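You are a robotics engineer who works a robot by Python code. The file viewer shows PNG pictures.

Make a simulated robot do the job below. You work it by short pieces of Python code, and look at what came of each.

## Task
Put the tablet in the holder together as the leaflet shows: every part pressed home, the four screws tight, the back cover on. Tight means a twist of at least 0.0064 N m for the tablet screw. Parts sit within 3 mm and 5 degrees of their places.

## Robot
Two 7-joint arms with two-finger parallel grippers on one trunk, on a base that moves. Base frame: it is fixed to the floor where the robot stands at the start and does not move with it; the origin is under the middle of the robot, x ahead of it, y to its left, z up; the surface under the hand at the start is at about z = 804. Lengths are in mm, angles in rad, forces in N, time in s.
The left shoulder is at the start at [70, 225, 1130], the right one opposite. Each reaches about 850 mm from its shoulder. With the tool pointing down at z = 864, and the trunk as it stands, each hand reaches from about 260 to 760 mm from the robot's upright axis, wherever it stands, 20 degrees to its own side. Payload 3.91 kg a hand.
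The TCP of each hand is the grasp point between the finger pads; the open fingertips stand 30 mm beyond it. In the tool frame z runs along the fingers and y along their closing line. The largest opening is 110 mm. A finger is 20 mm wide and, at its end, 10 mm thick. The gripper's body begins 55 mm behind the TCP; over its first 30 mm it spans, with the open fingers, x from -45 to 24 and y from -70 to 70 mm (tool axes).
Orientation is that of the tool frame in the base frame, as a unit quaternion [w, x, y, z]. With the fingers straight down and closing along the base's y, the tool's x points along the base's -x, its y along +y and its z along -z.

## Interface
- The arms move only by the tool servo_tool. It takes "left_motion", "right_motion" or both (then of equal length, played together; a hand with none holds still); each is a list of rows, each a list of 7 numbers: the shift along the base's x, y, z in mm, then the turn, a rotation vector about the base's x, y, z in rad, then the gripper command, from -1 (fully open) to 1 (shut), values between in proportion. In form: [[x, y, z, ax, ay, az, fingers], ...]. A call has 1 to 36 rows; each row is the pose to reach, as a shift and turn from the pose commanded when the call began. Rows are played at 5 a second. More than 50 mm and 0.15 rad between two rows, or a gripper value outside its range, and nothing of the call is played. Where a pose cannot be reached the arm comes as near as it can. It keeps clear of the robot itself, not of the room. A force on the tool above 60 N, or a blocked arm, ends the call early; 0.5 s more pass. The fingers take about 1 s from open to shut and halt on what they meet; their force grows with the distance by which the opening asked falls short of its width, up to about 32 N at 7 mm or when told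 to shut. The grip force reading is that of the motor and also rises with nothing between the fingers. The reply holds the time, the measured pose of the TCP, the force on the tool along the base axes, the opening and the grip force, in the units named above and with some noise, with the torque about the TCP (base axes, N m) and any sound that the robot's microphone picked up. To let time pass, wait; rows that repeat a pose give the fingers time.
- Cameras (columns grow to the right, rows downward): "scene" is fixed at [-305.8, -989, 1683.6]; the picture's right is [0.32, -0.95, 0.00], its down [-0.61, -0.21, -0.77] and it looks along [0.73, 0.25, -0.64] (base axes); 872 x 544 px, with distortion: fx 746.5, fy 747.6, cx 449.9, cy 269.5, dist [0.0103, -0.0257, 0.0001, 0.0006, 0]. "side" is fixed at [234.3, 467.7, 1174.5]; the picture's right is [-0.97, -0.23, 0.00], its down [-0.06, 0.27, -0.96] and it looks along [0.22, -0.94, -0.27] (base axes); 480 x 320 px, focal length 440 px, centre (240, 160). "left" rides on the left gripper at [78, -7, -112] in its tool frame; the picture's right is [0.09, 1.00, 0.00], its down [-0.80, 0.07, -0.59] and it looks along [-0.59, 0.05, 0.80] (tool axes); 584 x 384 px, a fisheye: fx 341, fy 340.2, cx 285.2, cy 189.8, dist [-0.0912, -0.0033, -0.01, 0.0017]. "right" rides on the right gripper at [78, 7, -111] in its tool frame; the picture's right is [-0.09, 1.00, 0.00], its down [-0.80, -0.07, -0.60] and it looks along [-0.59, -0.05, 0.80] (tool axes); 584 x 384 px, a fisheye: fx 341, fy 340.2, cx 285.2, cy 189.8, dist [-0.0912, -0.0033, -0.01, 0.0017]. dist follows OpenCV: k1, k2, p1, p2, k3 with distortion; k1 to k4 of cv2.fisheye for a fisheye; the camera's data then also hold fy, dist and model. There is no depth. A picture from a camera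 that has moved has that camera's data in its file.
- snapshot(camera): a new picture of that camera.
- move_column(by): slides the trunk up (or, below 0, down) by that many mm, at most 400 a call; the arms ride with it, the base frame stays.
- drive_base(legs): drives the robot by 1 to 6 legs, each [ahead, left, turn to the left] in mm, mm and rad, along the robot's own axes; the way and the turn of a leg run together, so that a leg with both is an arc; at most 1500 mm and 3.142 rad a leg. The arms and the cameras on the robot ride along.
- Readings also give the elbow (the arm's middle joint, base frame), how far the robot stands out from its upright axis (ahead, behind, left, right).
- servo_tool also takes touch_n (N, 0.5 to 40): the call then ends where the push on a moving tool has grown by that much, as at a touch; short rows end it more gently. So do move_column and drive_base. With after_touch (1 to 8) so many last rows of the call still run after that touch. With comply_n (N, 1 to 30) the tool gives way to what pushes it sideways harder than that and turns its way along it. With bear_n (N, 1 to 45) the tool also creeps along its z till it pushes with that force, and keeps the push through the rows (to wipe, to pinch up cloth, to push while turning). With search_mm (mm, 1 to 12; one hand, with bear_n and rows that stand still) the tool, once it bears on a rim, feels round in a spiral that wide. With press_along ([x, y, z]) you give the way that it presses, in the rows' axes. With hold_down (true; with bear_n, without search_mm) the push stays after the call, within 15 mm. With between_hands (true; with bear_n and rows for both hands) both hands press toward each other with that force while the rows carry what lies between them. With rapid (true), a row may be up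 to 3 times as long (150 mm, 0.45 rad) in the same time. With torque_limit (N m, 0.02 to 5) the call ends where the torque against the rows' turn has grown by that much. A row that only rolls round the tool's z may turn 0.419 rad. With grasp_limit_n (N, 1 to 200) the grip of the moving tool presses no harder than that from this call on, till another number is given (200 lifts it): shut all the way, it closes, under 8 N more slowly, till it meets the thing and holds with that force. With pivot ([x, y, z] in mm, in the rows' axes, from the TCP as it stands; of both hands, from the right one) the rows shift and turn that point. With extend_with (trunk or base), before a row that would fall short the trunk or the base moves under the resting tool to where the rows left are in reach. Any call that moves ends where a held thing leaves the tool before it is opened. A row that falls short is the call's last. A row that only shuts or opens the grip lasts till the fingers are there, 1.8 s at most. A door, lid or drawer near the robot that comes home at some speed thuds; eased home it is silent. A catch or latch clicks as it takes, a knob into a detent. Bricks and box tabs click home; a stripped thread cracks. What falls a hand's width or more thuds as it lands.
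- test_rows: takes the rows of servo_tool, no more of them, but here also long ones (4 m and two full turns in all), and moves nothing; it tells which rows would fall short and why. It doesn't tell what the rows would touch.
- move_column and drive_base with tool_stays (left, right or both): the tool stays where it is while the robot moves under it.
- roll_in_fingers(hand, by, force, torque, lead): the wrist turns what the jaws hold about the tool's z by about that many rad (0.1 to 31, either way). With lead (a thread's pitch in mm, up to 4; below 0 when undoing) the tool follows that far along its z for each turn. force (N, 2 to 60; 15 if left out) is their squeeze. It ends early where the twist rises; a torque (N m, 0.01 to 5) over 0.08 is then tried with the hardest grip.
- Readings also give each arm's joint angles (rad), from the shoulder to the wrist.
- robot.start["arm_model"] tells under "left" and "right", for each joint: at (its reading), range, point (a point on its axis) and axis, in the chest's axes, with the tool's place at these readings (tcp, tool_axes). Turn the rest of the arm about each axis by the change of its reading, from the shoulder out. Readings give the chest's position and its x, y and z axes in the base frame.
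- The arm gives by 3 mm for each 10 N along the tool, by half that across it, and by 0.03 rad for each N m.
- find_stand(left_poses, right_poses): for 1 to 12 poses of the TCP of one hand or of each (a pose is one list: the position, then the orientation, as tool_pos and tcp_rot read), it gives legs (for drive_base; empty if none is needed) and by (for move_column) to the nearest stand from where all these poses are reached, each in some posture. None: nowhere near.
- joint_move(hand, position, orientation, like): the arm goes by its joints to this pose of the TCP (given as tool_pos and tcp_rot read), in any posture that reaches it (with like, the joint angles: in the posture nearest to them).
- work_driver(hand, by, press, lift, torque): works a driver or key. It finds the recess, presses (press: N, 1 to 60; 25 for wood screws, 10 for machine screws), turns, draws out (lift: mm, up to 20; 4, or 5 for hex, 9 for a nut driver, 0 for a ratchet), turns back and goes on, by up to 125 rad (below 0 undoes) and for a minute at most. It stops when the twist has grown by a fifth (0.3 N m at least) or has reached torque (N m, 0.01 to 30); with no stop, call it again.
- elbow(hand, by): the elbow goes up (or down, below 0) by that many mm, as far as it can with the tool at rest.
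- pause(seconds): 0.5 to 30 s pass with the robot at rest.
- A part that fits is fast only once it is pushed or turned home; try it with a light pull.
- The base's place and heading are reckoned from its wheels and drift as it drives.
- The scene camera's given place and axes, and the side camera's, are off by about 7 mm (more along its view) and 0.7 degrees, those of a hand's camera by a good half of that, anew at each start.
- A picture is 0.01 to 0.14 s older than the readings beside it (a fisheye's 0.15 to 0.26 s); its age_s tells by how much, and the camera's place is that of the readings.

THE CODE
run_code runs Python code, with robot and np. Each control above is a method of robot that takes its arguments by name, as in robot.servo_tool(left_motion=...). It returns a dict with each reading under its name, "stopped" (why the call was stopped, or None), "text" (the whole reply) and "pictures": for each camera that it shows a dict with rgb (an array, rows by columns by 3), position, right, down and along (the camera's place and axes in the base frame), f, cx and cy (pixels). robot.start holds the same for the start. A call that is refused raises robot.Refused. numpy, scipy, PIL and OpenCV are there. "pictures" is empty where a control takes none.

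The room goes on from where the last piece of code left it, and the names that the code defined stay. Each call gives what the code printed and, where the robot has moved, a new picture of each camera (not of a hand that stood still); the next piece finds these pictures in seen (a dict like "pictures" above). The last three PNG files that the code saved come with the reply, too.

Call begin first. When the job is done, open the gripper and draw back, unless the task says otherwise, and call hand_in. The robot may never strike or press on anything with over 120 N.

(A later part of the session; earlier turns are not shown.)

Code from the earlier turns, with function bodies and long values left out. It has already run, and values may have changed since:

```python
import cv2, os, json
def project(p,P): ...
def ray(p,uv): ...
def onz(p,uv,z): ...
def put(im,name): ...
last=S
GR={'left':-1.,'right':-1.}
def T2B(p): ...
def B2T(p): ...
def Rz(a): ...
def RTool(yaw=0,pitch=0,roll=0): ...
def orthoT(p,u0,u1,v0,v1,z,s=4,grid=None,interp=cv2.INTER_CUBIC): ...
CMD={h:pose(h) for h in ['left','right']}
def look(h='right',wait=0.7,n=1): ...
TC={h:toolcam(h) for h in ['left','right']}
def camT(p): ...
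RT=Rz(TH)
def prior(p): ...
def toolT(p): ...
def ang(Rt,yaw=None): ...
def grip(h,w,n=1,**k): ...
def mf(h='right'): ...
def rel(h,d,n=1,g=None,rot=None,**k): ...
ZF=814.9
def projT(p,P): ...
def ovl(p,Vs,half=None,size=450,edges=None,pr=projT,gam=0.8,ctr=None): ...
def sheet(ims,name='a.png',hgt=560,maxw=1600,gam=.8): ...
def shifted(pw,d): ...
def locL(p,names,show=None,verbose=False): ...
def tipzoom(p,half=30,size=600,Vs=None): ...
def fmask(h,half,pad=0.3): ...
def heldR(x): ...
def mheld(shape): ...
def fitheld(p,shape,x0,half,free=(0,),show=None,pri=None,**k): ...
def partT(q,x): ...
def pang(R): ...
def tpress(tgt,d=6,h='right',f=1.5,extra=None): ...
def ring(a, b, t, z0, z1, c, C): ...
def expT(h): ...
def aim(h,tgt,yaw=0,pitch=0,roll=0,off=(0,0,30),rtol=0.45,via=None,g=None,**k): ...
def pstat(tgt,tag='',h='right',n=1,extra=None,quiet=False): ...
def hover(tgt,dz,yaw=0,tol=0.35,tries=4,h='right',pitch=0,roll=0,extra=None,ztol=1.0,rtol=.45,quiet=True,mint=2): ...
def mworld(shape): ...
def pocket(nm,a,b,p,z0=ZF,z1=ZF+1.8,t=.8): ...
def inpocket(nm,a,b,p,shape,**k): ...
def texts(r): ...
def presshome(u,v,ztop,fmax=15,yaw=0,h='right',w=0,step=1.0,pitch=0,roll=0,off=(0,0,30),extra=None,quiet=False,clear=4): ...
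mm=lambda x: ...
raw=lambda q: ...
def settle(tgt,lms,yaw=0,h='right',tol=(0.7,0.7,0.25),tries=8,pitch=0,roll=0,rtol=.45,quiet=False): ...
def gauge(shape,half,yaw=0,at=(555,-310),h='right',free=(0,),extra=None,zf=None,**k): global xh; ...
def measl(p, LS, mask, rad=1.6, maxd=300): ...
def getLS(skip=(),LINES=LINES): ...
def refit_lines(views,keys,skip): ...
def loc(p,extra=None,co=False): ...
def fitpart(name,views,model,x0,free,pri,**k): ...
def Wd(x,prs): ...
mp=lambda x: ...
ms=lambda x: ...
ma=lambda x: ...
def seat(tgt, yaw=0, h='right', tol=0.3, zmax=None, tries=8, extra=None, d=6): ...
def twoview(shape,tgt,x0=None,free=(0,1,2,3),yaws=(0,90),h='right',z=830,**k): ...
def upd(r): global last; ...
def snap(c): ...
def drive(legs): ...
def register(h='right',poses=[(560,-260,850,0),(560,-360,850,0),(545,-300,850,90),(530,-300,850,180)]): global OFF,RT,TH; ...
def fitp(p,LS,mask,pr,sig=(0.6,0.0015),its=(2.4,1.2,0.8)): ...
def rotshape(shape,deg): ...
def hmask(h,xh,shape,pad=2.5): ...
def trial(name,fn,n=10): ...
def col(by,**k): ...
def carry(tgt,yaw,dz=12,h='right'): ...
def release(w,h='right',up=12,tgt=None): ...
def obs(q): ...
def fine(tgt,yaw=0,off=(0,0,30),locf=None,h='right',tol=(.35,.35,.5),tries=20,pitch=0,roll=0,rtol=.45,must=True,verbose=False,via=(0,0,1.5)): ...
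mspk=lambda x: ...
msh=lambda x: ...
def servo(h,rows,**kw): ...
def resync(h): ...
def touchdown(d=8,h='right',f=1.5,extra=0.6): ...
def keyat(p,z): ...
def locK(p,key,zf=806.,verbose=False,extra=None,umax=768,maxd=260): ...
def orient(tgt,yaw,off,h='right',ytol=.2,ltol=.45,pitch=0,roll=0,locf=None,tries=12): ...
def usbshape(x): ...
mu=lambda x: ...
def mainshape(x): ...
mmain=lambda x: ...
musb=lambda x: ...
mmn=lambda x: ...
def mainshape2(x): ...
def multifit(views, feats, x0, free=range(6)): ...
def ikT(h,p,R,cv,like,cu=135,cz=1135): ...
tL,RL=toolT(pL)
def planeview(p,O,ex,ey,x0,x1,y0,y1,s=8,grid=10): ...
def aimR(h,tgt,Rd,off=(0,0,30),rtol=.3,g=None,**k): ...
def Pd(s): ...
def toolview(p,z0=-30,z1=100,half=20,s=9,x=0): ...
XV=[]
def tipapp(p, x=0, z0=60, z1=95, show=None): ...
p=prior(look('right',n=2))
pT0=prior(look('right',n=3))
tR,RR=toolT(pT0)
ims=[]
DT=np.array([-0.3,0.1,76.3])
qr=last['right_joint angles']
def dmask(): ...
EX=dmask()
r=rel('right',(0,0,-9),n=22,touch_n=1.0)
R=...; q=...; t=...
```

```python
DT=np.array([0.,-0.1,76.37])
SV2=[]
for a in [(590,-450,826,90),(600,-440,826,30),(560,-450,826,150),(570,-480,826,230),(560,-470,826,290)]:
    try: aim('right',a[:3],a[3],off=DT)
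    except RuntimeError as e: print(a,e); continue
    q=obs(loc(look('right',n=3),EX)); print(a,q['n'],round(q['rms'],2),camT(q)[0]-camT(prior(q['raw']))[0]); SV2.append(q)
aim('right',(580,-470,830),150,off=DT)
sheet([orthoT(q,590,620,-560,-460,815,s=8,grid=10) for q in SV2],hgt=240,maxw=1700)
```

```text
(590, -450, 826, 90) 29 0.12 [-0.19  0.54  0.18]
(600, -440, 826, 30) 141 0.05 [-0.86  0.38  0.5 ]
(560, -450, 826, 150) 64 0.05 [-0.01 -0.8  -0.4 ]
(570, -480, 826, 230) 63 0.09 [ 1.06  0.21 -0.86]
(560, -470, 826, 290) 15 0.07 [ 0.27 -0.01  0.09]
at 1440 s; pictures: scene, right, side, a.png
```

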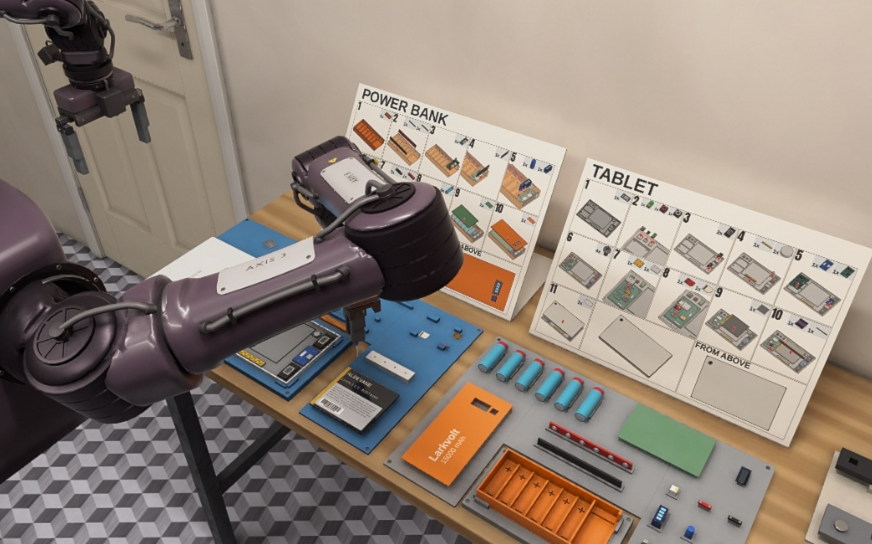

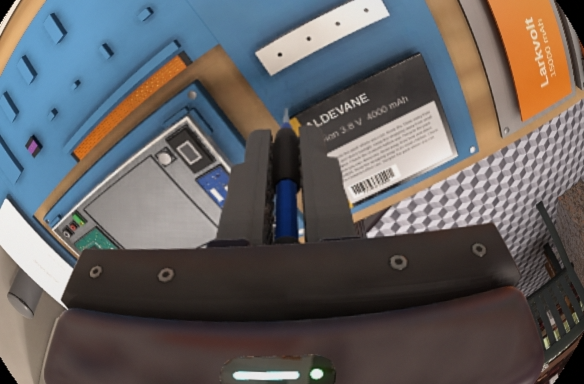

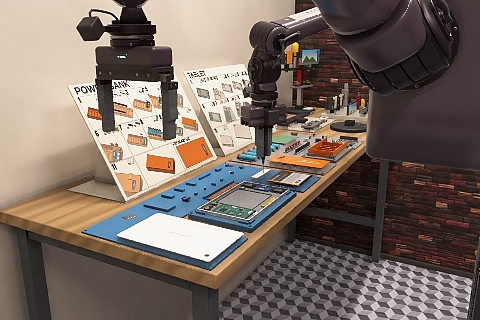

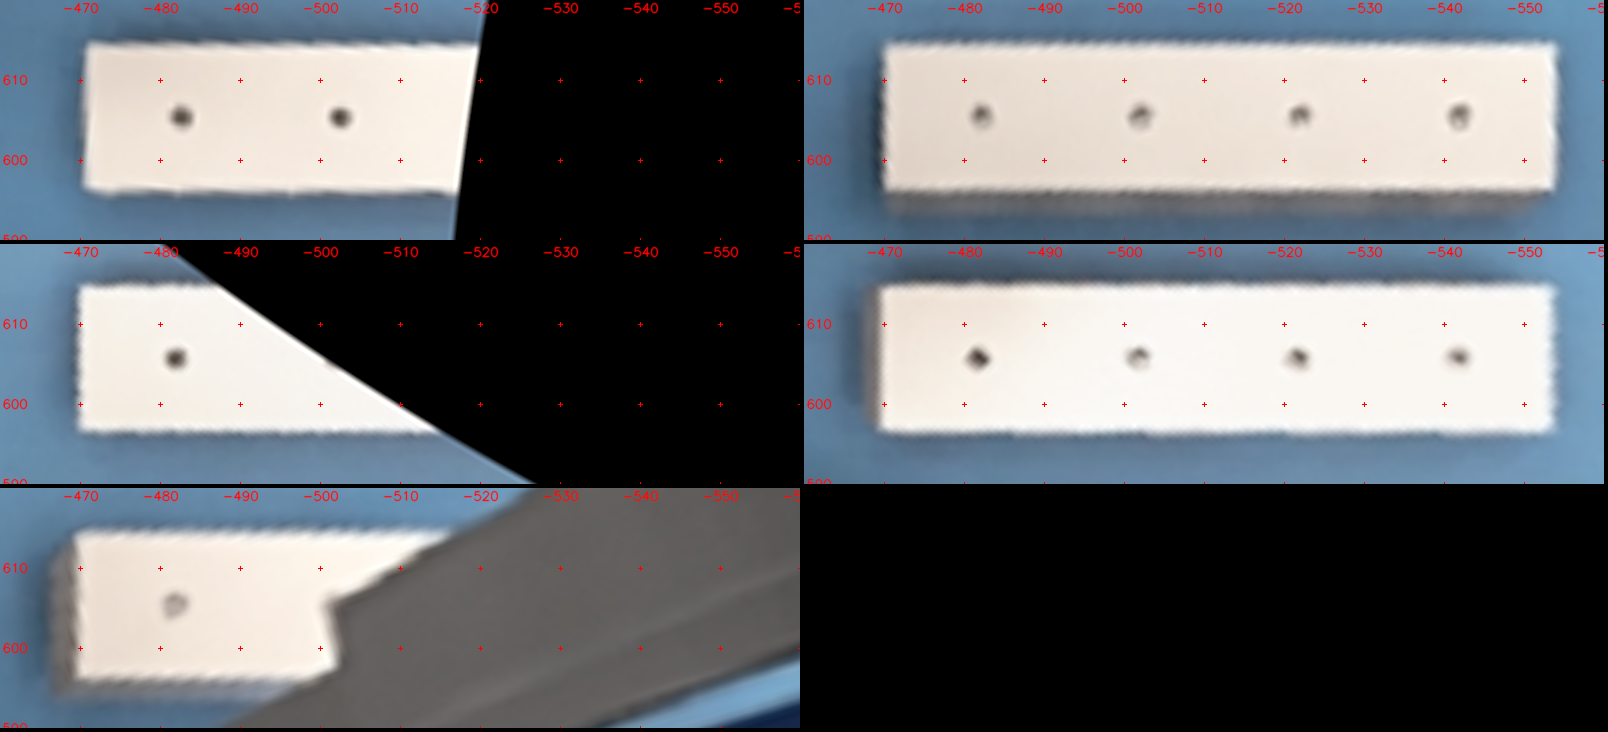

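```python
def dot(q,P,rad=4,dark=True):
    c=projT(q,np.array(P,float)); g=q['rgb'].astype(float).mean(2)
    for it in range(3):
        x0,y0=int(round(c[0])),int(round(c[1]))
        if not(7<x0<576 and 7<y0<376): return None
        Y,X=np.mgrid[y0-7:y0+8,x0-7:x0+8]; w=g[y0-7:y0+8,x0-7:x0+8]; r=np.hypot(X-c[0],Y-c[1])
        bg=np.median(w[(r>rad)&(r<rad+2.5)]); d=np.clip((bg-w) if dark else (w-bg),0,None)*(r<rad+.5)
        if d.max()<15: return None
        d=np.clip(d-.15*d.max(),0,.5*d.max()); c=np.array([(d*X).sum(),(d*Y).sum()])/d.sum()
    return c
SCR=[]
for k,v in enumerate([-482,-502,-522,-542]):
    A=np.zeros((3,3)); b=np.zeros(3); hs=[]
    for j,q in enumerate(SV2):
        if j==4 and k>0 or j==2 and k>0 or j==0 and k>1: continue
        c=dot(q,(605.5,v,814.5))
        if c is None: continue
        d=B2T(ray(q,c)[0]); C=camT(q)[0]; M=np.eye(3)-np.outer(d,d); A+=M; b+=M@C; hs.append(B2T(onz(q,c,814.3))[:2])
    P=np.linalg.solve(A,b); SCR.append(P); print(P,np.round(hs,2).tolist())
aim('right',(605.5,-482,826),30,off=DT); obs(loc(look('right'),EX))
q=fine((605.5,-482,819),30,off=DT,tol=(.4,.4,.7))
def dzoom(q,half=22,size=440,Vs=None):
    c=project(TC['right'],DT); return ovl(q,Vs if Vs is not None else [np.zeros((0,3))],half,size,ctr=c)
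put(dzoom(q),'a.png')
```

```text
[ 605.63 -482.19  814.1 ] [[605.45, -482.58], [605.83, -482.25], [605.58, -481.95], [605.62, -481.96], [605.56, -482.15]]
[ 605.71 -502.27  813.85] [[605.36, -502.46], [605.79, -502.15], [605.82, -502.02]]
[ 605.71 -522.07  814.59] [[605.86, -522.21], [605.66, -522.14]]
[ 605.82 -542.22  814.34] [[605.82, -542.21], [605.82, -542.27]]
fine 1 [0.18 0.37 0.68] [29.86  0.08 -0.33] n 121 0.05 F [ 0.03 -0.02 -0.14]
at 1446 s; pictures: scene, right, side, a.png
```

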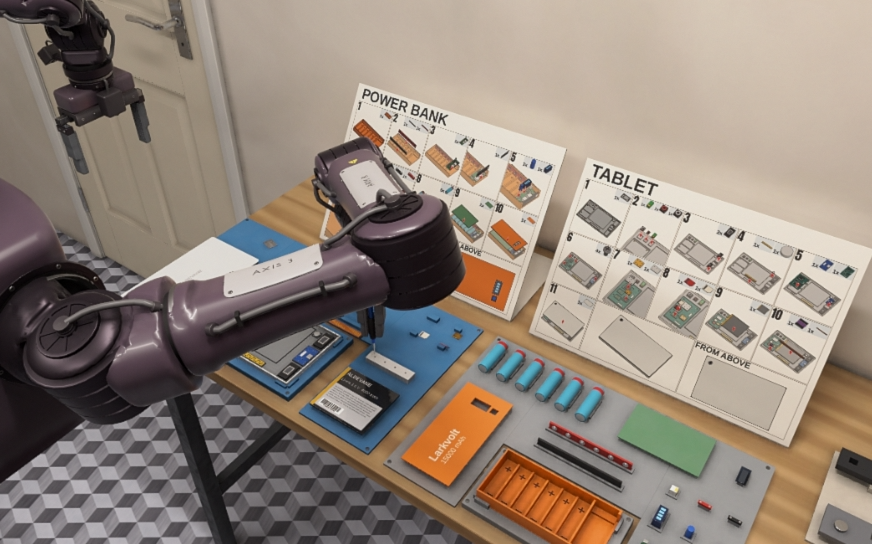

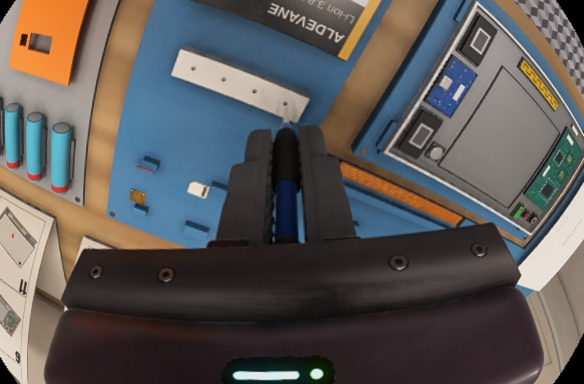

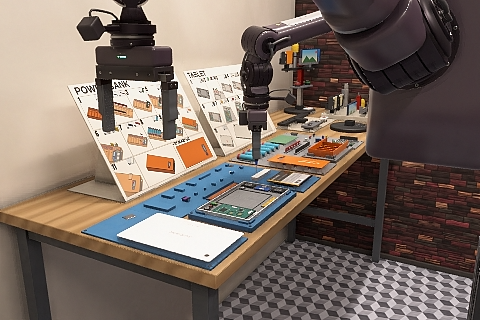

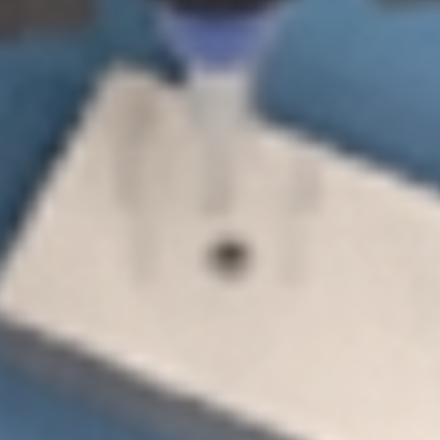

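```python
SCR=[np.array([605.7,-482.15-20*k,814.3]) for k in range(4)]
def dstat(tgt,tag='',n=1):
    q=loc(look('right',n=n),EX); t,R=toolT(q); e=t+R@DT-tgt; print(' ',tag,e,ang(R),'F',mf('right'),'M',B2T(last['right_moment']),q['n']); q['err']=e; return q
S0=SCR[0]
q=fine(S0+[0,0,1.6],30,off=DT,tol=(.2,.2,.5),tries=30); ims=[dzoom(q)]
for i in range(8):
    r=col(-.7); 
    if texts(r): print(texts(r))
    q=dstat(S0,'down')
    if mf('right')[2]>1.5: break
ims.append(dzoom(q))
r=col(9); print(texts(r)); q=dstat(S0,'up',n=3); ims.append(dzoom(q))
sheet(ims,hgt=440)
```

```text
fine 3 [ 0.12  0.03 -0.3 ] [29.85  0.08 -0.31] n 122 0.04 F [ 0.03 -0.04  0.05]
  down [0.17 0.15 0.26] [29.86  0.09 -0.33] F [ 0.19 -0.08  1.07] M [-0.06 -0.03  0.  ] 122
  down [0.08 0.22 0.27] [29.86  0.02 -0.24] F [-0.14  0.43  1.58] M [0.   0.   0.01] 122
[]
  up [-0.02  0.09  8.85] [29.86  0.07 -0.34] F [-0.49  0.27 -0.13] M [-0.    0.01  0.02] 119
at 1454 s; pictures: scene, right, left, side, a.png
```

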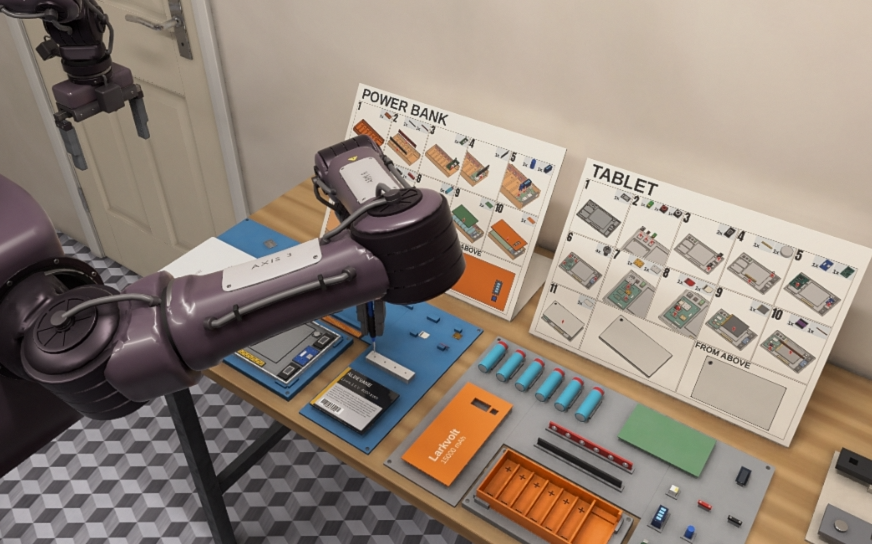

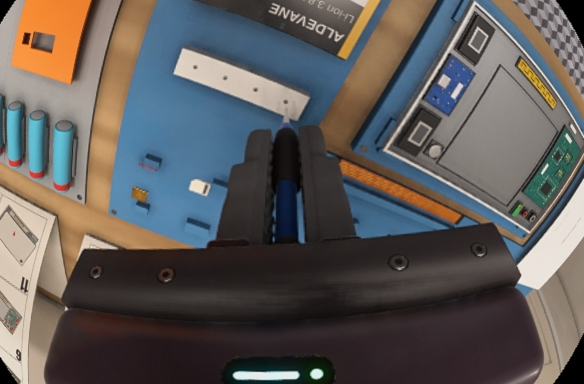

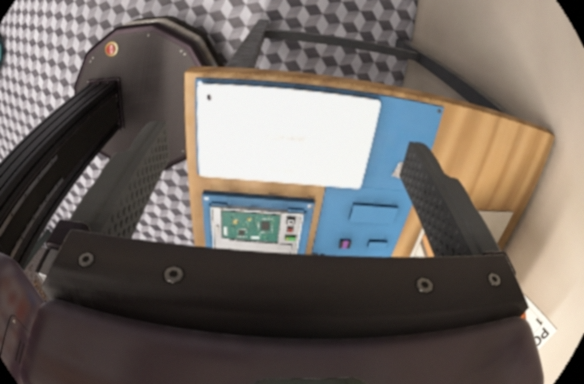

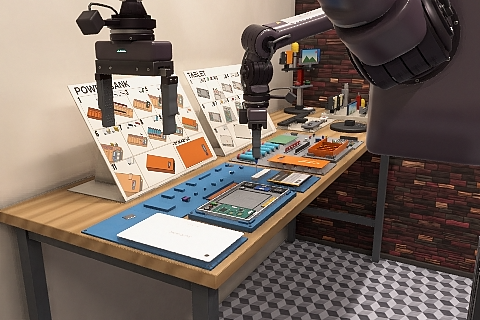

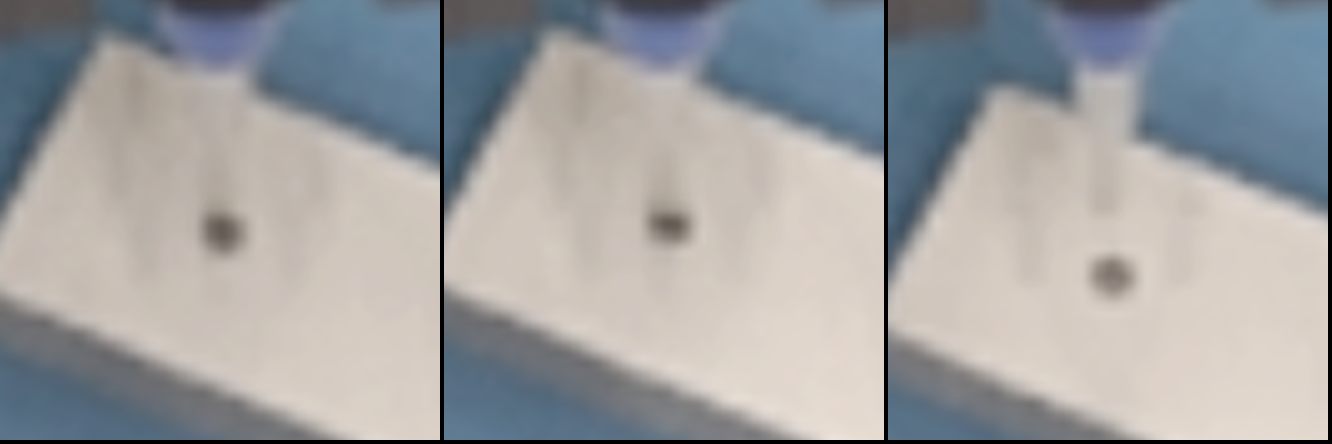

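```python
q=fine(S0+[0,0,1.6],30,off=DT,tol=(.2,.2,.5),tries=30)
col(-q['err'][2]-1.3-0.8); q=dstat(S0,'down'); ims=[dzoom(q)]
for i in range(7):
    r=rel('right',(0,0,0),rot=(0,0,15),n=3); 
    if texts(r): print(texts(r))
    q=dstat(S0,'turn')
ims.append(dzoom(q))
r=col(9); print(texts(r)); q=dstat(S0,'up',n=3); ims.append(dzoom(q))
sheet(ims,hgt=440)
```

```text
fine 16 [ 0.09 -0.16  0.49] [29.86  0.06 -0.26] n 123 0.05 F [-0.27 -0.17 -0.14]
  down [0.12 0.16 0.33] [29.85  0.12 -0.4 ] F [ 0.08 -0.61  1.34] M [-0.07 -0.03 -0.01] 122
  turn [-0.8  -0.5  -0.22] [44.67 -0.23  0.06] F [0.14 0.12 4.41] M [ 0.02  0.01 -0.03] 88
  turn [ 0.08 -0.43  0.84] [60.22 -0.04  0.06] F [-0.22 -0.23  4.39] M [0.   0.03 0.03] 61
  turn [-0.41  0.12  0.53] [74.96 -0.1  -0.03] F [0.05 0.23 1.72] M [ 0.    0.02 -0.06] 37
  turn [-0.53  0.03 -0.16] [89.74 -0.04  0.04] F [-0.17  0.34  1.85] M [-0.02 -0.06 -0.01] 14
  turn [ 1.65 -0.27 -0.24] [104.97   0.03  -0.05] F [0.2  0.43 2.17] M [0.04 0.01 0.  ] 0
  turn [0.28 1.18 0.9 ] [119.74   0.03  -0.18] F [-0.1  -0.05  1.89] M [ 0.02 -0.01  0.06] 0
  turn [0.51 0.92 0.5 ] [134.89   0.11  -0.08] F [-0.5   0.3   1.79] M [0.01 0.   0.02] 0
[]
  up [1.38 0.64 8.71] [135.02   0.12   0.03] F [-0.04  0.07 -0.49] M [0.01 0.01 0.02] 0
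at 1491 s; pictures: scene, right, left, side, a.png
```

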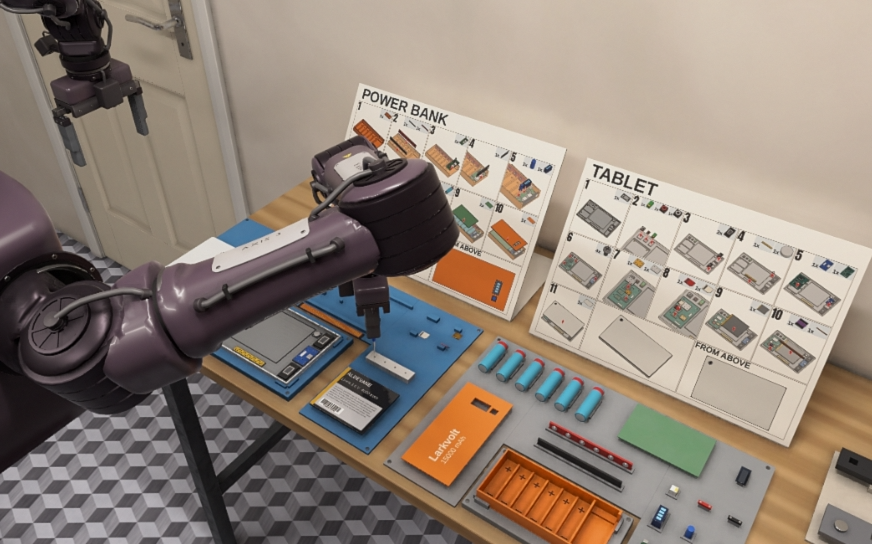

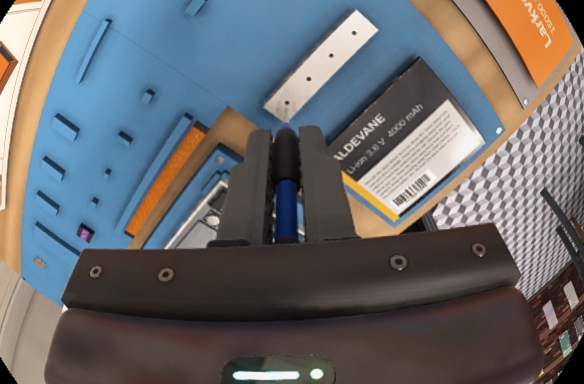

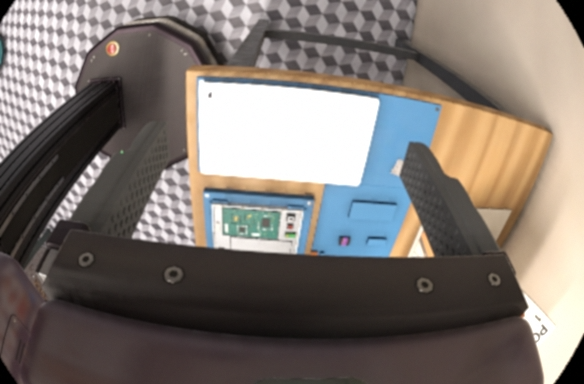

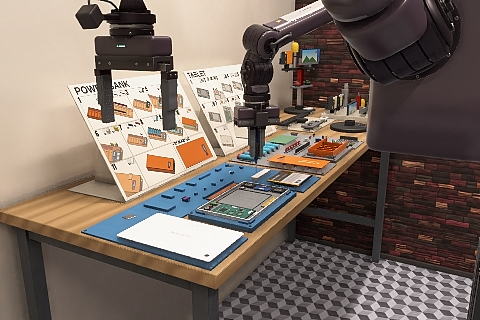

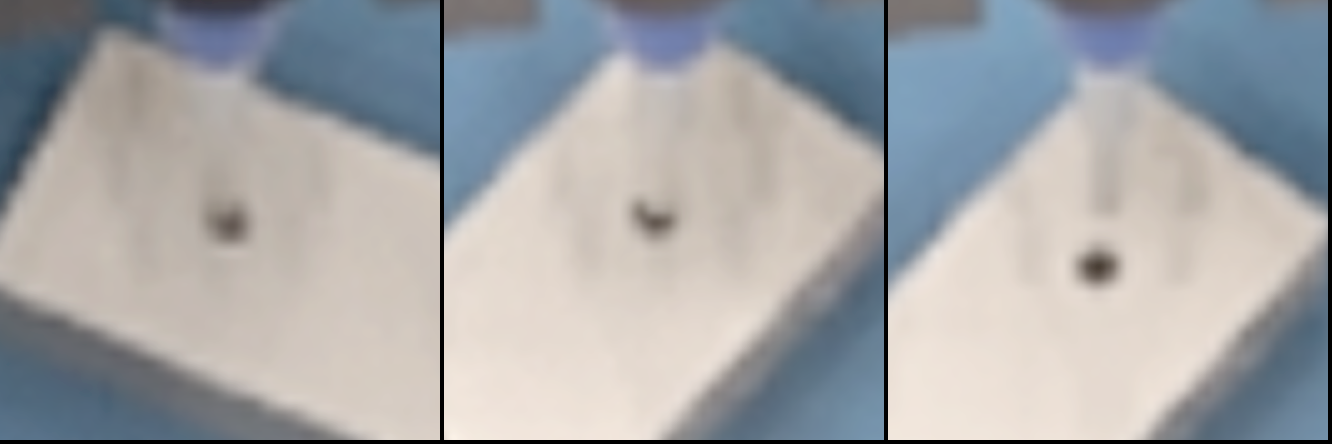

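```python
aim('right',S0+[0,0,8],30,off=DT); obs(loc(look('right'),EX))
q=fine(S0+[0,0,4.5],30,off=DT,tol=(.4,.4,.8))
t0=last['t'] if 't' in last else None
r=upd(robot.work_driver(hand='right',by=-0.8,press=3,lift=4,torque=0.02)); print(r['text'])
resync('right'); q=dstat(S0,'after',n=3); put(dzoom(q),'a.png')
```

```text
fine 3 [-0.2   0.39 -0.26] [30.12 -0.12  0.11] n 120 0.05 F [ 0.32  0.01 -0.01]
t: 1554.4
left_tool_pos: [542.2, -136.3, 1074.4]
left_tcp_rot: [-0.003, 0.793, 0.609, 0.006]
left_contact_force: [0.5, 0.9, 0.0]
left_moment: [0.0, 0.03, -0.02]
left_grip_width: 110.2
left_grip_force: 0.1
left_joint angles: [2.615, 0.88, -2.374, 1.95, -1.445, 0.569, 0.848]
left_elbow: [338.5, 76.5, 1351.6]
right_tool_pos: [456.1, -624.1, 891.2]
right_tcp_rot: [0.002, 0.998, -0.067, 0.002]
right_contact_force: [0.2, 0.8, 0.1]
right_moment: [0.02, 0.02, 0.02]
right_grip_width: 11.1
right_grip_force: 31.7
right_joint angles: [1.887, 0.733, -2.075, 1.81, -1.236, 0.15, -0.654]
right_elbow: [224.9, -779.4, 1248.4]
trunk travel left (down, up): [-677.0, 263.0]
robot x, y, heading: [45.0, -303.9, -0.257]
stands out: [578.0, 265.0, 528.0, 490.0]
chest position: [51.9, -306.2, 1184.0]
chest axes: [[0.966, -0.2586, -0.004], [0.2586, 0.966, -0.0003], [0.0039, -0.0008, 1.0]]
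turned: -0.75
  after [1.25 1.49 0.65] [187.68   0.19  -0.22] F [-0.12 -0.16 -0.37] M [ 0.03 -0.    0.02] 94
at 1556 s; pictures: scene, right, side, a.png
```

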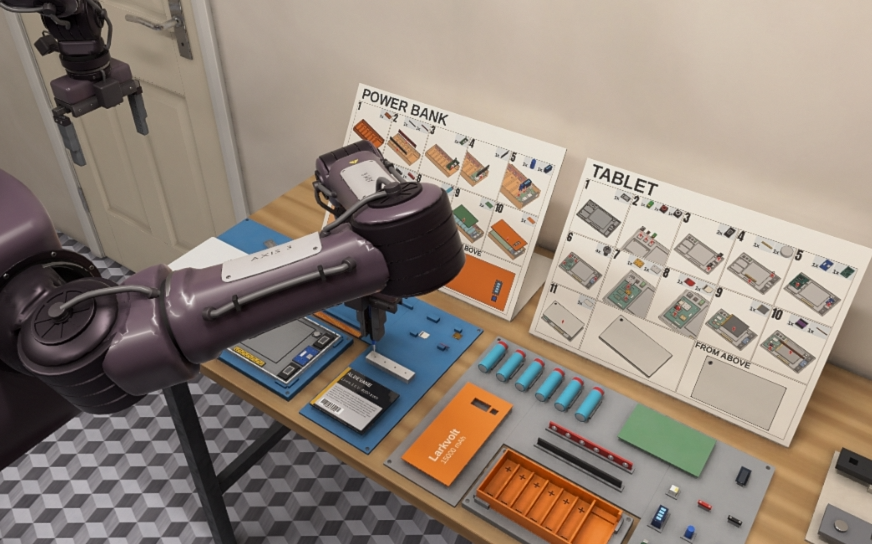

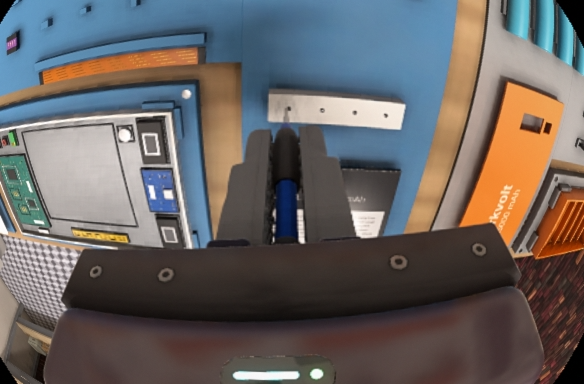

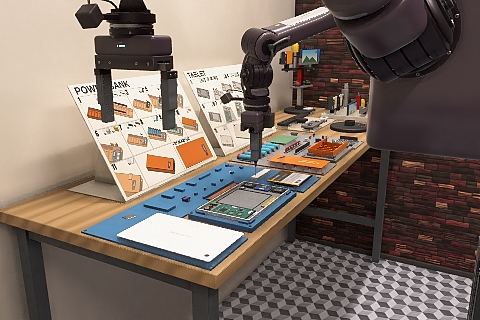

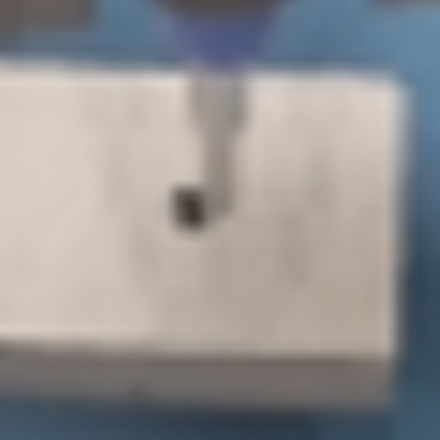

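```python
DT=np.array([0.,0.05,76.37])
def hoverdot(S,yaw,n=3,dz=5):
    out=[]
    for i in range(n):
        aim('right',S+[0,0,dz],yaw,off=DT,via=np.array([0,0,2.]) if i else None); q=obs(loc(look('right',n=2),EX)); c=dot(q,S,rad=3)
        out.append(B2T(onz(q,c,S[2])))
    out=np.array(out); print('dot',out.mean(0),out.std(0),q['n']); return out.mean(0)
def probe(S,d,yaw,f=1.2,tol=.6,up=True):
    for i in range(12):
        aim('right',S+[d[0],d[1],1.8],yaw,off=DT,via=np.array([0,0,1.5])); q=obs(loc(look('right'),EX)); t,R=toolT(q); e=t+R@DT-S
        if np.hypot(*(e[:2]-d))<tol and e[2]>.7: break
    tot=e[2]+.1; col(-tot)
    for i in range(6):
        q=loc(look('right'),EX); t,R=toolT(q); e=t+R@DT-S
        if mf('right')[2]>f: break
        col(-.5); tot+=.5
    F=mf('right'); q['err']=e; q['F']=F
    if up: col(tot)
    return q
rel('right',(0,0,4)); S1=hoverdot(S0,187)
PRB=[]
for d in [(0,0)]*4+[(.5,0),(-.5,0),(0,.5),(0,-.5),(2.5,0),(0,2.5)]:
    q=probe(S1,np.array(d,float),187,tol=.3); PRB.append(q); print(q['err'],q['F'])
sheet([dzoom(q,12,300) for q in PRB],hgt=300)
```

```text
dot [ 605.89 -482.28  814.3 ] [0.01 0.04 0.  ] 90
[0.06 0.17 0.14] [ 0.22 -0.68  1.77]
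[-0.11 -0.19  0.3 ] [ 0.36 -0.39  2.03]
[0.08 0.01 0.18] [ 0.27 -0.58  2.13]
[-0.5  -0.23  0.29] [-0.15  0.4   1.94]
[ 0.04  0.27 -0.26] [-0.01 -0.74  1.53]
[-0.94  0.23  0.26] [ 0.02 -0.57  1.56]
[-0.11  1.14  0.29] [-0.16 -0.28  1.66]
[ 0.33 -0.55  0.09] [ 0.29 -0.43  1.92]
[ 2.48 -0.07 -0.65] [ 0.34 -0.68  1.88]
[-0.04  2.5  -0.52] [-0.28  0.28  2.03]
at 1647 s; pictures: scene, side, a.png
```

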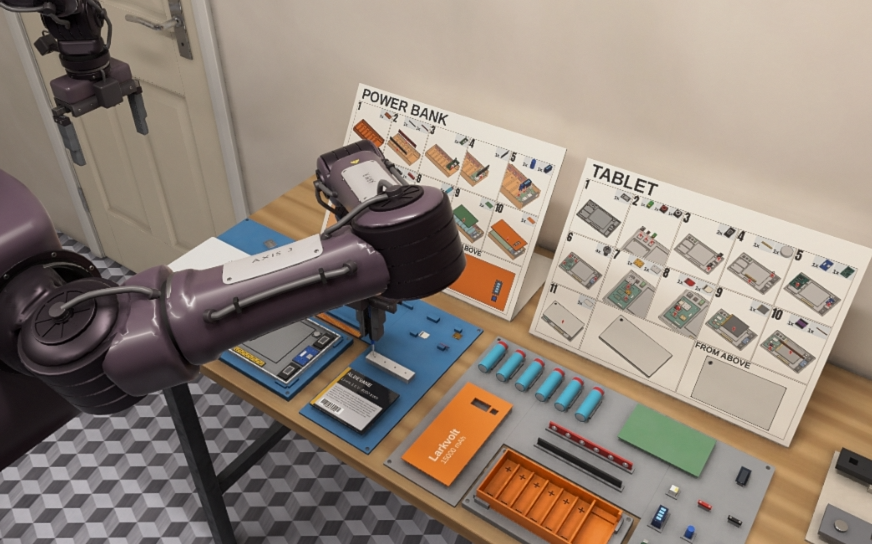

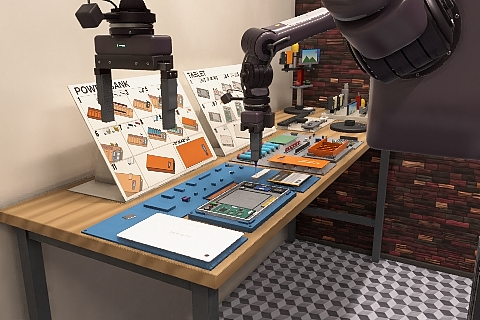

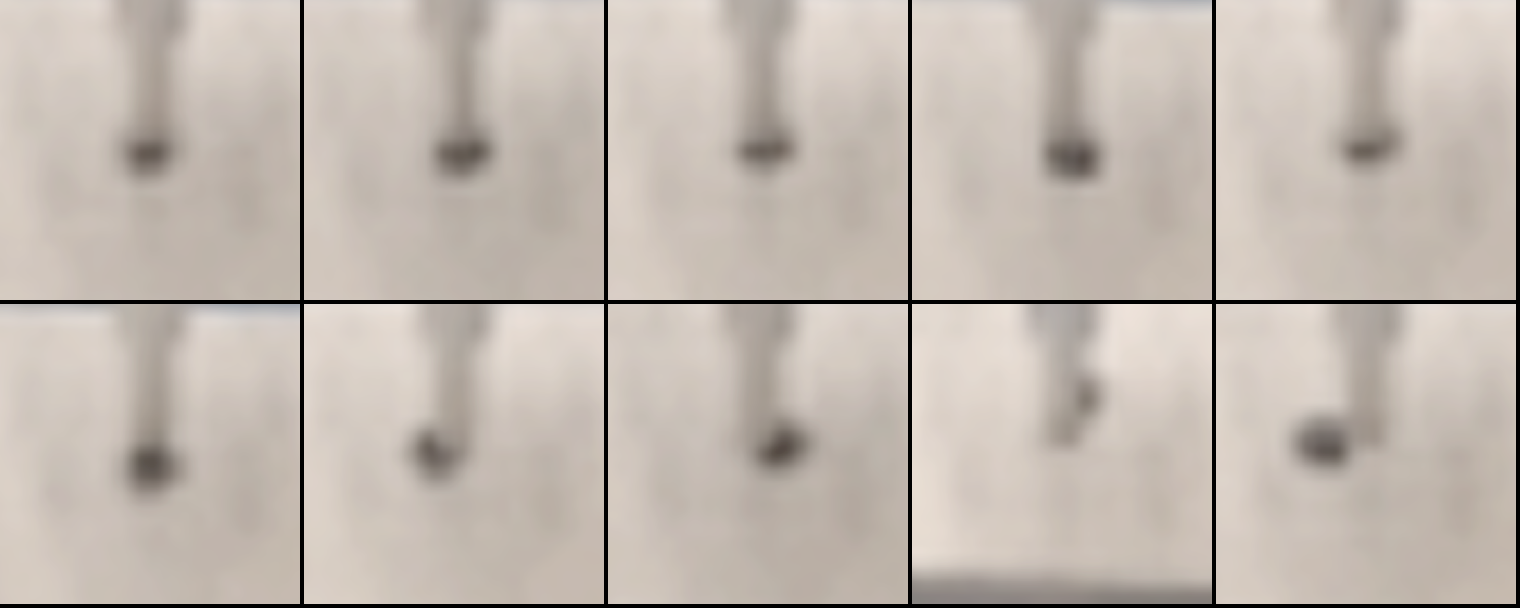

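```python
S1=hoverdot(S0,187)
for i in range(8):
    q=probe(S1,np.array([.05,.25]),187,tol=.2,up=False); print(q['err'],q['F'])
    if q['err'][2]<-.05: break
    col(2.5)
ims=[dzoom(q,12,300)]
col(-1.2); q=dstat(S1,'press',n=2); ims.append(dzoom(q,12,300))
for i in range(3):
    r=rel('right',(0,0,0),rot=(0,0,20),n=3); 
    if texts(r): print(texts(r))
    q=dstat(S1,'turn',n=2); ims.append(dzoom(q,12,300))
r=col(10); print(texts(r)); q=dstat(S1,'up',n=3); ims.append(dzoom(q,12,300))
sheet(ims,hgt=400,maxw=1300)
```

```text
dot [ 605.55 -481.73  814.3 ] [0.05 0.07 0.  ] 88
[ 0.17 -0.28  0.15] [-0.69 -0.    4.02]
[0.18 0.21 0.23] [ 0.25 -0.22  1.22]
[0.17 0.04 0.24] [ 0.13 -0.51  1.55]
[0.29 0.46 0.32] [-0.28  0.35  1.21]
[1.03 0.91 0.27] [ 0.51 -0.41  1.89]
[-0.03  0.64  0.01] [-0.44  0.16  1.72]
[-0.11  0.66  0.03] [ 0.04 -0.1   1.65]
[-0.34  0.32  0.06] [0.3  0.01 2.64]
  press [-0.74  0.15  0.61] [187.15  -0.13   0.21] F [ 0.12 -0.12 -0.11] M [ 0.01 -0.04 -0.01] 94
  turn [-1.05 -0.79  0.2 ] [206.94  -0.45   0.08] F [-0.04 -0.52 -0.17] M [-0.01 -0.04  0.05] 124
  turn [-1.97  0.11  0.57] [227.05  -0.39   0.01] F [ 0.01 -0.11 -0.11] M [-0.02  0.01 -0.03] 85
  turn [-1.16  0.73  0.09] [247.05  -0.48  -0.22] F [0.05 0.47 0.39] M [ 0.01 -0.03 -0.01] 45
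[]
  up [-1.25  0.73 10.03] [247.02  -0.51  -0.18] F [ 0.06 -0.04  0.06] M [ 0.   -0.01 -0.01] 50
at 1745 s; pictures: scene, right, left, side, a.png
```

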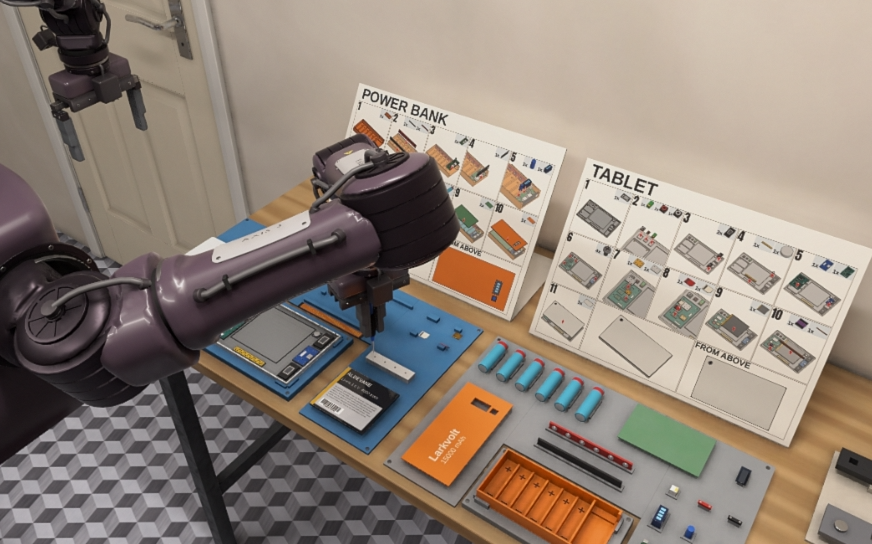

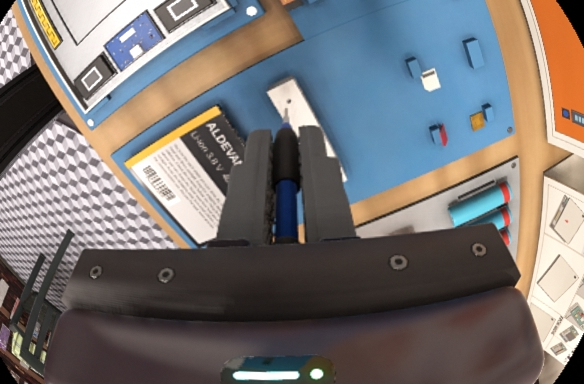

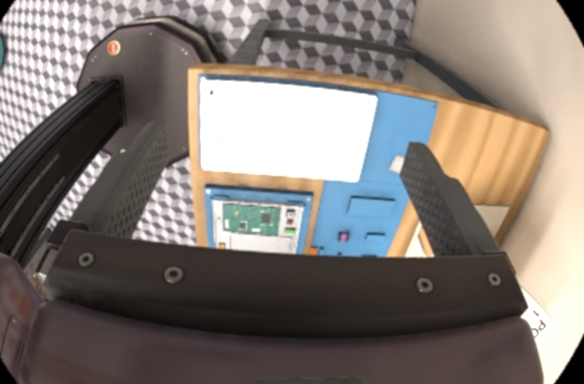

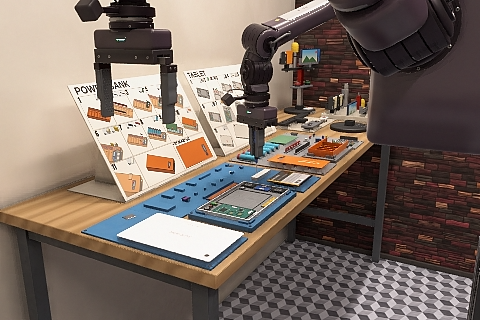

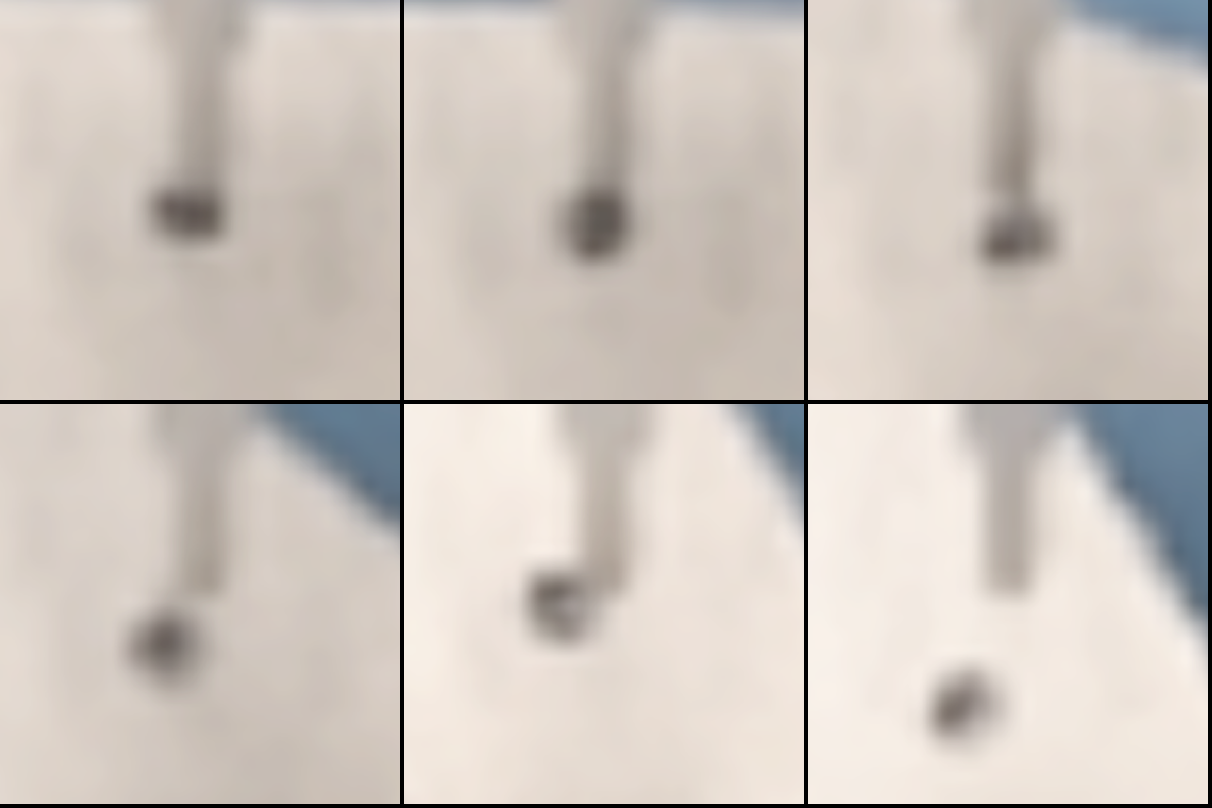

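```python
def rub(rad=.7,turn=90,n=30,loops=3.5,dz=0,**k):
    rows=[]
    for i in range(1,n+1):
        s=i/n; r=rad*np.sin(np.pi*s)**.7 if i<n else 0; a=2*np.pi*loops*s
        rows.append([float(x) for x in np.r_[T2B([r*np.cos(a),r*np.sin(a),-dz*min(1,4*s)]),0,0,np.radians(turn)*s,GR['right']]])
    return servo('right',rows,**k)
aim('right',S0+[0,0,6],140,off=DT); aim('right',S0+[0,0,6],170,off=DT)
S1=hoverdot(S0,170,n=2)
q=probe(S1,np.array([0,0.]),170,tol=.3,up=False); print(q['err'],q['F']); ims=[dzoom(q,12,300)]
col(-.8); q=dstat(S1,'press',n=2); ims.append(dzoom(q,12,300))
r=rub(.7,45); print(texts(r)); q=dstat(S1,'rub',n=2); ims.append(dzoom(q,12,300))
r=rub(.7,-45); print(texts(r)); q=dstat(S1,'rub',n=2); ims.append(dzoom(q,12,300))
sheet(ims,hgt=390)
```

```text
dot [ 605.83 -481.9   814.3 ] [0.09 0.04 0.  ] 60
[-0.1   0.44 -0.42] [-0.54  0.13  3.95]
  press [ 0.02  0.38 -0.32] [169.97  -0.29  -0.01] F [0.01 0.   4.35] M [-0.03  0.02  0.01] 61
[]
  rub [-0.22  1.28  0.14] [214.89  -0.23  -0.21] F [-0.59 -0.21  6.53] M [-0.03  0.02  0.01] 120
[]
  rub [ 0.36  0.38 -0.03] [170.31  -0.43  -0.27] F [-0.39 -0.15  3.92] M [-0.01  0.07  0.02] 63
at 1778 s; pictures: scene, right, left, side, a.png
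```

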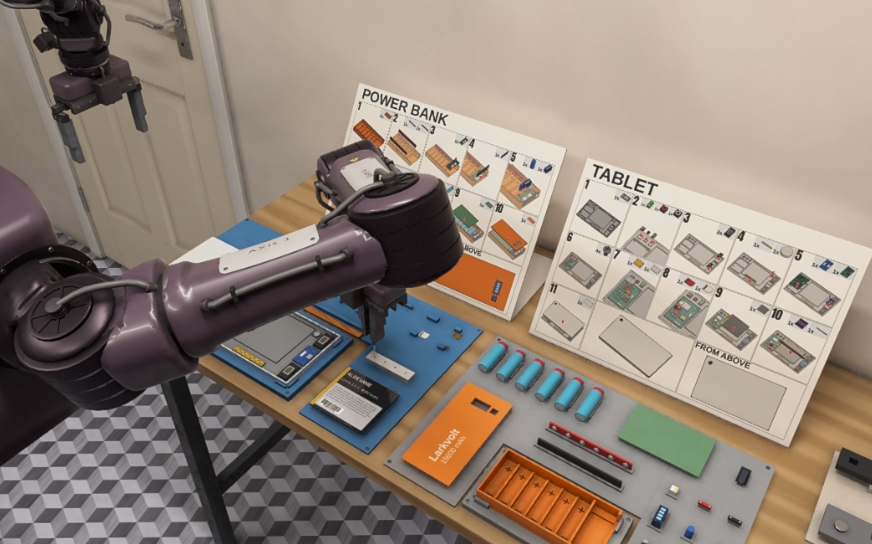

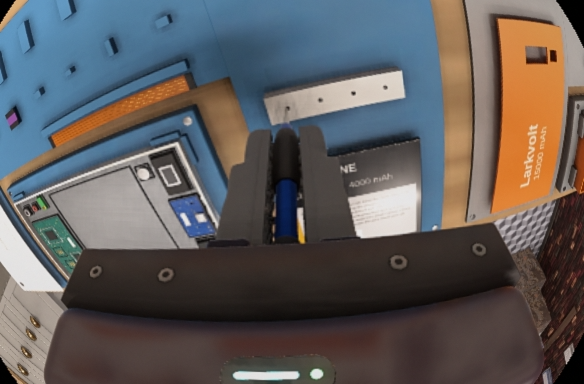

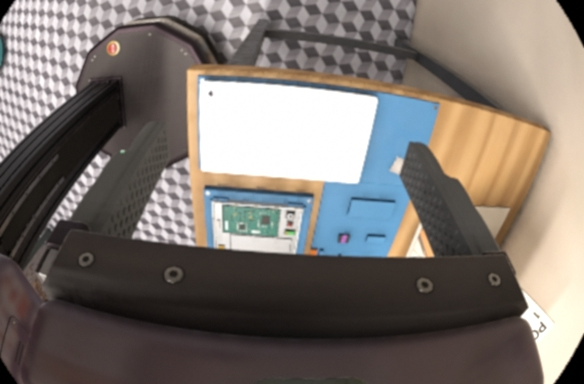

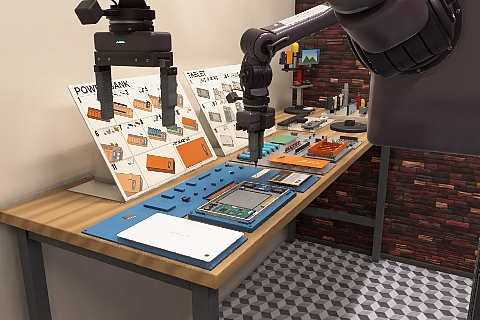

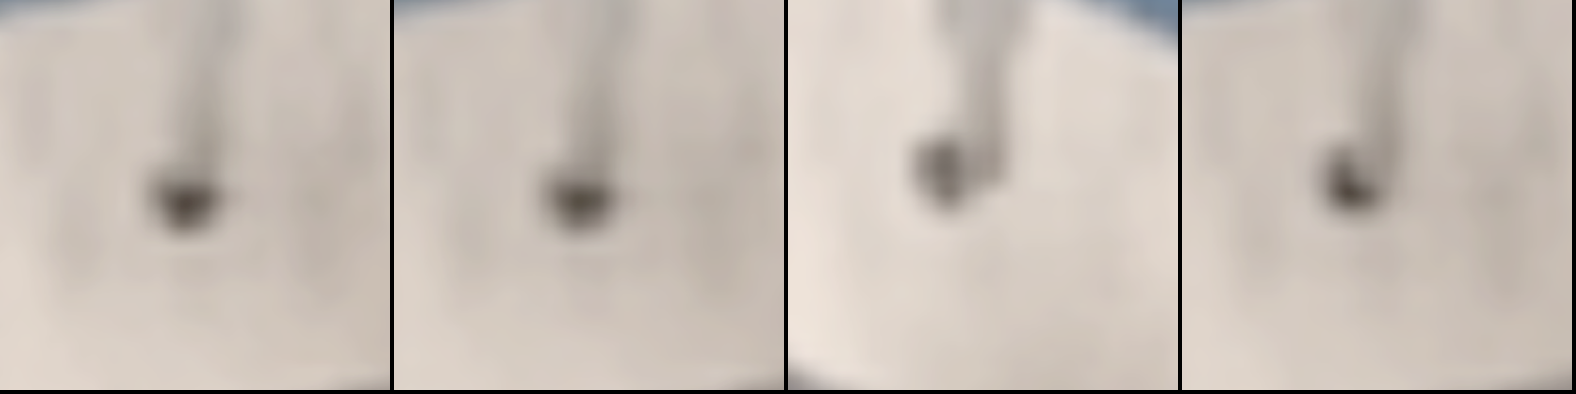

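```python
col(6); ims=[]
for i in range(6):
    S1=hoverdot(S0,190,n=1,dz=6)
    q=probe(S1,np.array([0,0.1]),190,tol=.25,f=2,up=False); print(q['err'],q['F']); ims.append(dzoom(q,12,260))
    r=col(9); q2=loc(look('right',n=2),EX); ims.append(dzoom(q2,12,260))
    c=dot(q2,S1,rad=3); ct=projT(q2,S1)
    if texts(r): print(texts(r))
    if c is None or np.linalg.norm(c-ct)>1.5: print('dot gone?',c,ct); break
    if q['err'][2]<-.25: break
sheet(ims,hgt=260)
```

```text
dot [ 605.63 -482.31  814.3 ] [0. 0. 0.] 97
[-0.01 -0.52  0.28] [ 0.23 -0.53  4.33]
dot [ 605.54 -482.31  814.3 ] [0. 0. 0.] 98
[-0.48  0.59  0.12] [-0.73  0.25  4.38]
dot [ 605.5  -482.22  814.3 ] [0. 0. 0.] 96
[0.31 0.34 0.05] [-0.5   0.27  4.07]
dot [ 605.55 -482.27  814.3 ] [0. 0. 0.] 97
[-0.18  0.07 -0.15] [ 0.39 -1.23  2.77]
dot [ 605.63 -482.39  814.3 ] [0. 0. 0.] 97
[0.1  0.36 0.25] [-0.47  0.13  4.13]
dot [ 605.68 -482.32  814.3 ] [0. 0. 0.] 97
[-0.   -0.34  0.26] [-0.06  0.35  2.12]
at 1893 s; pictures: scene, right, left, side, a.png
```

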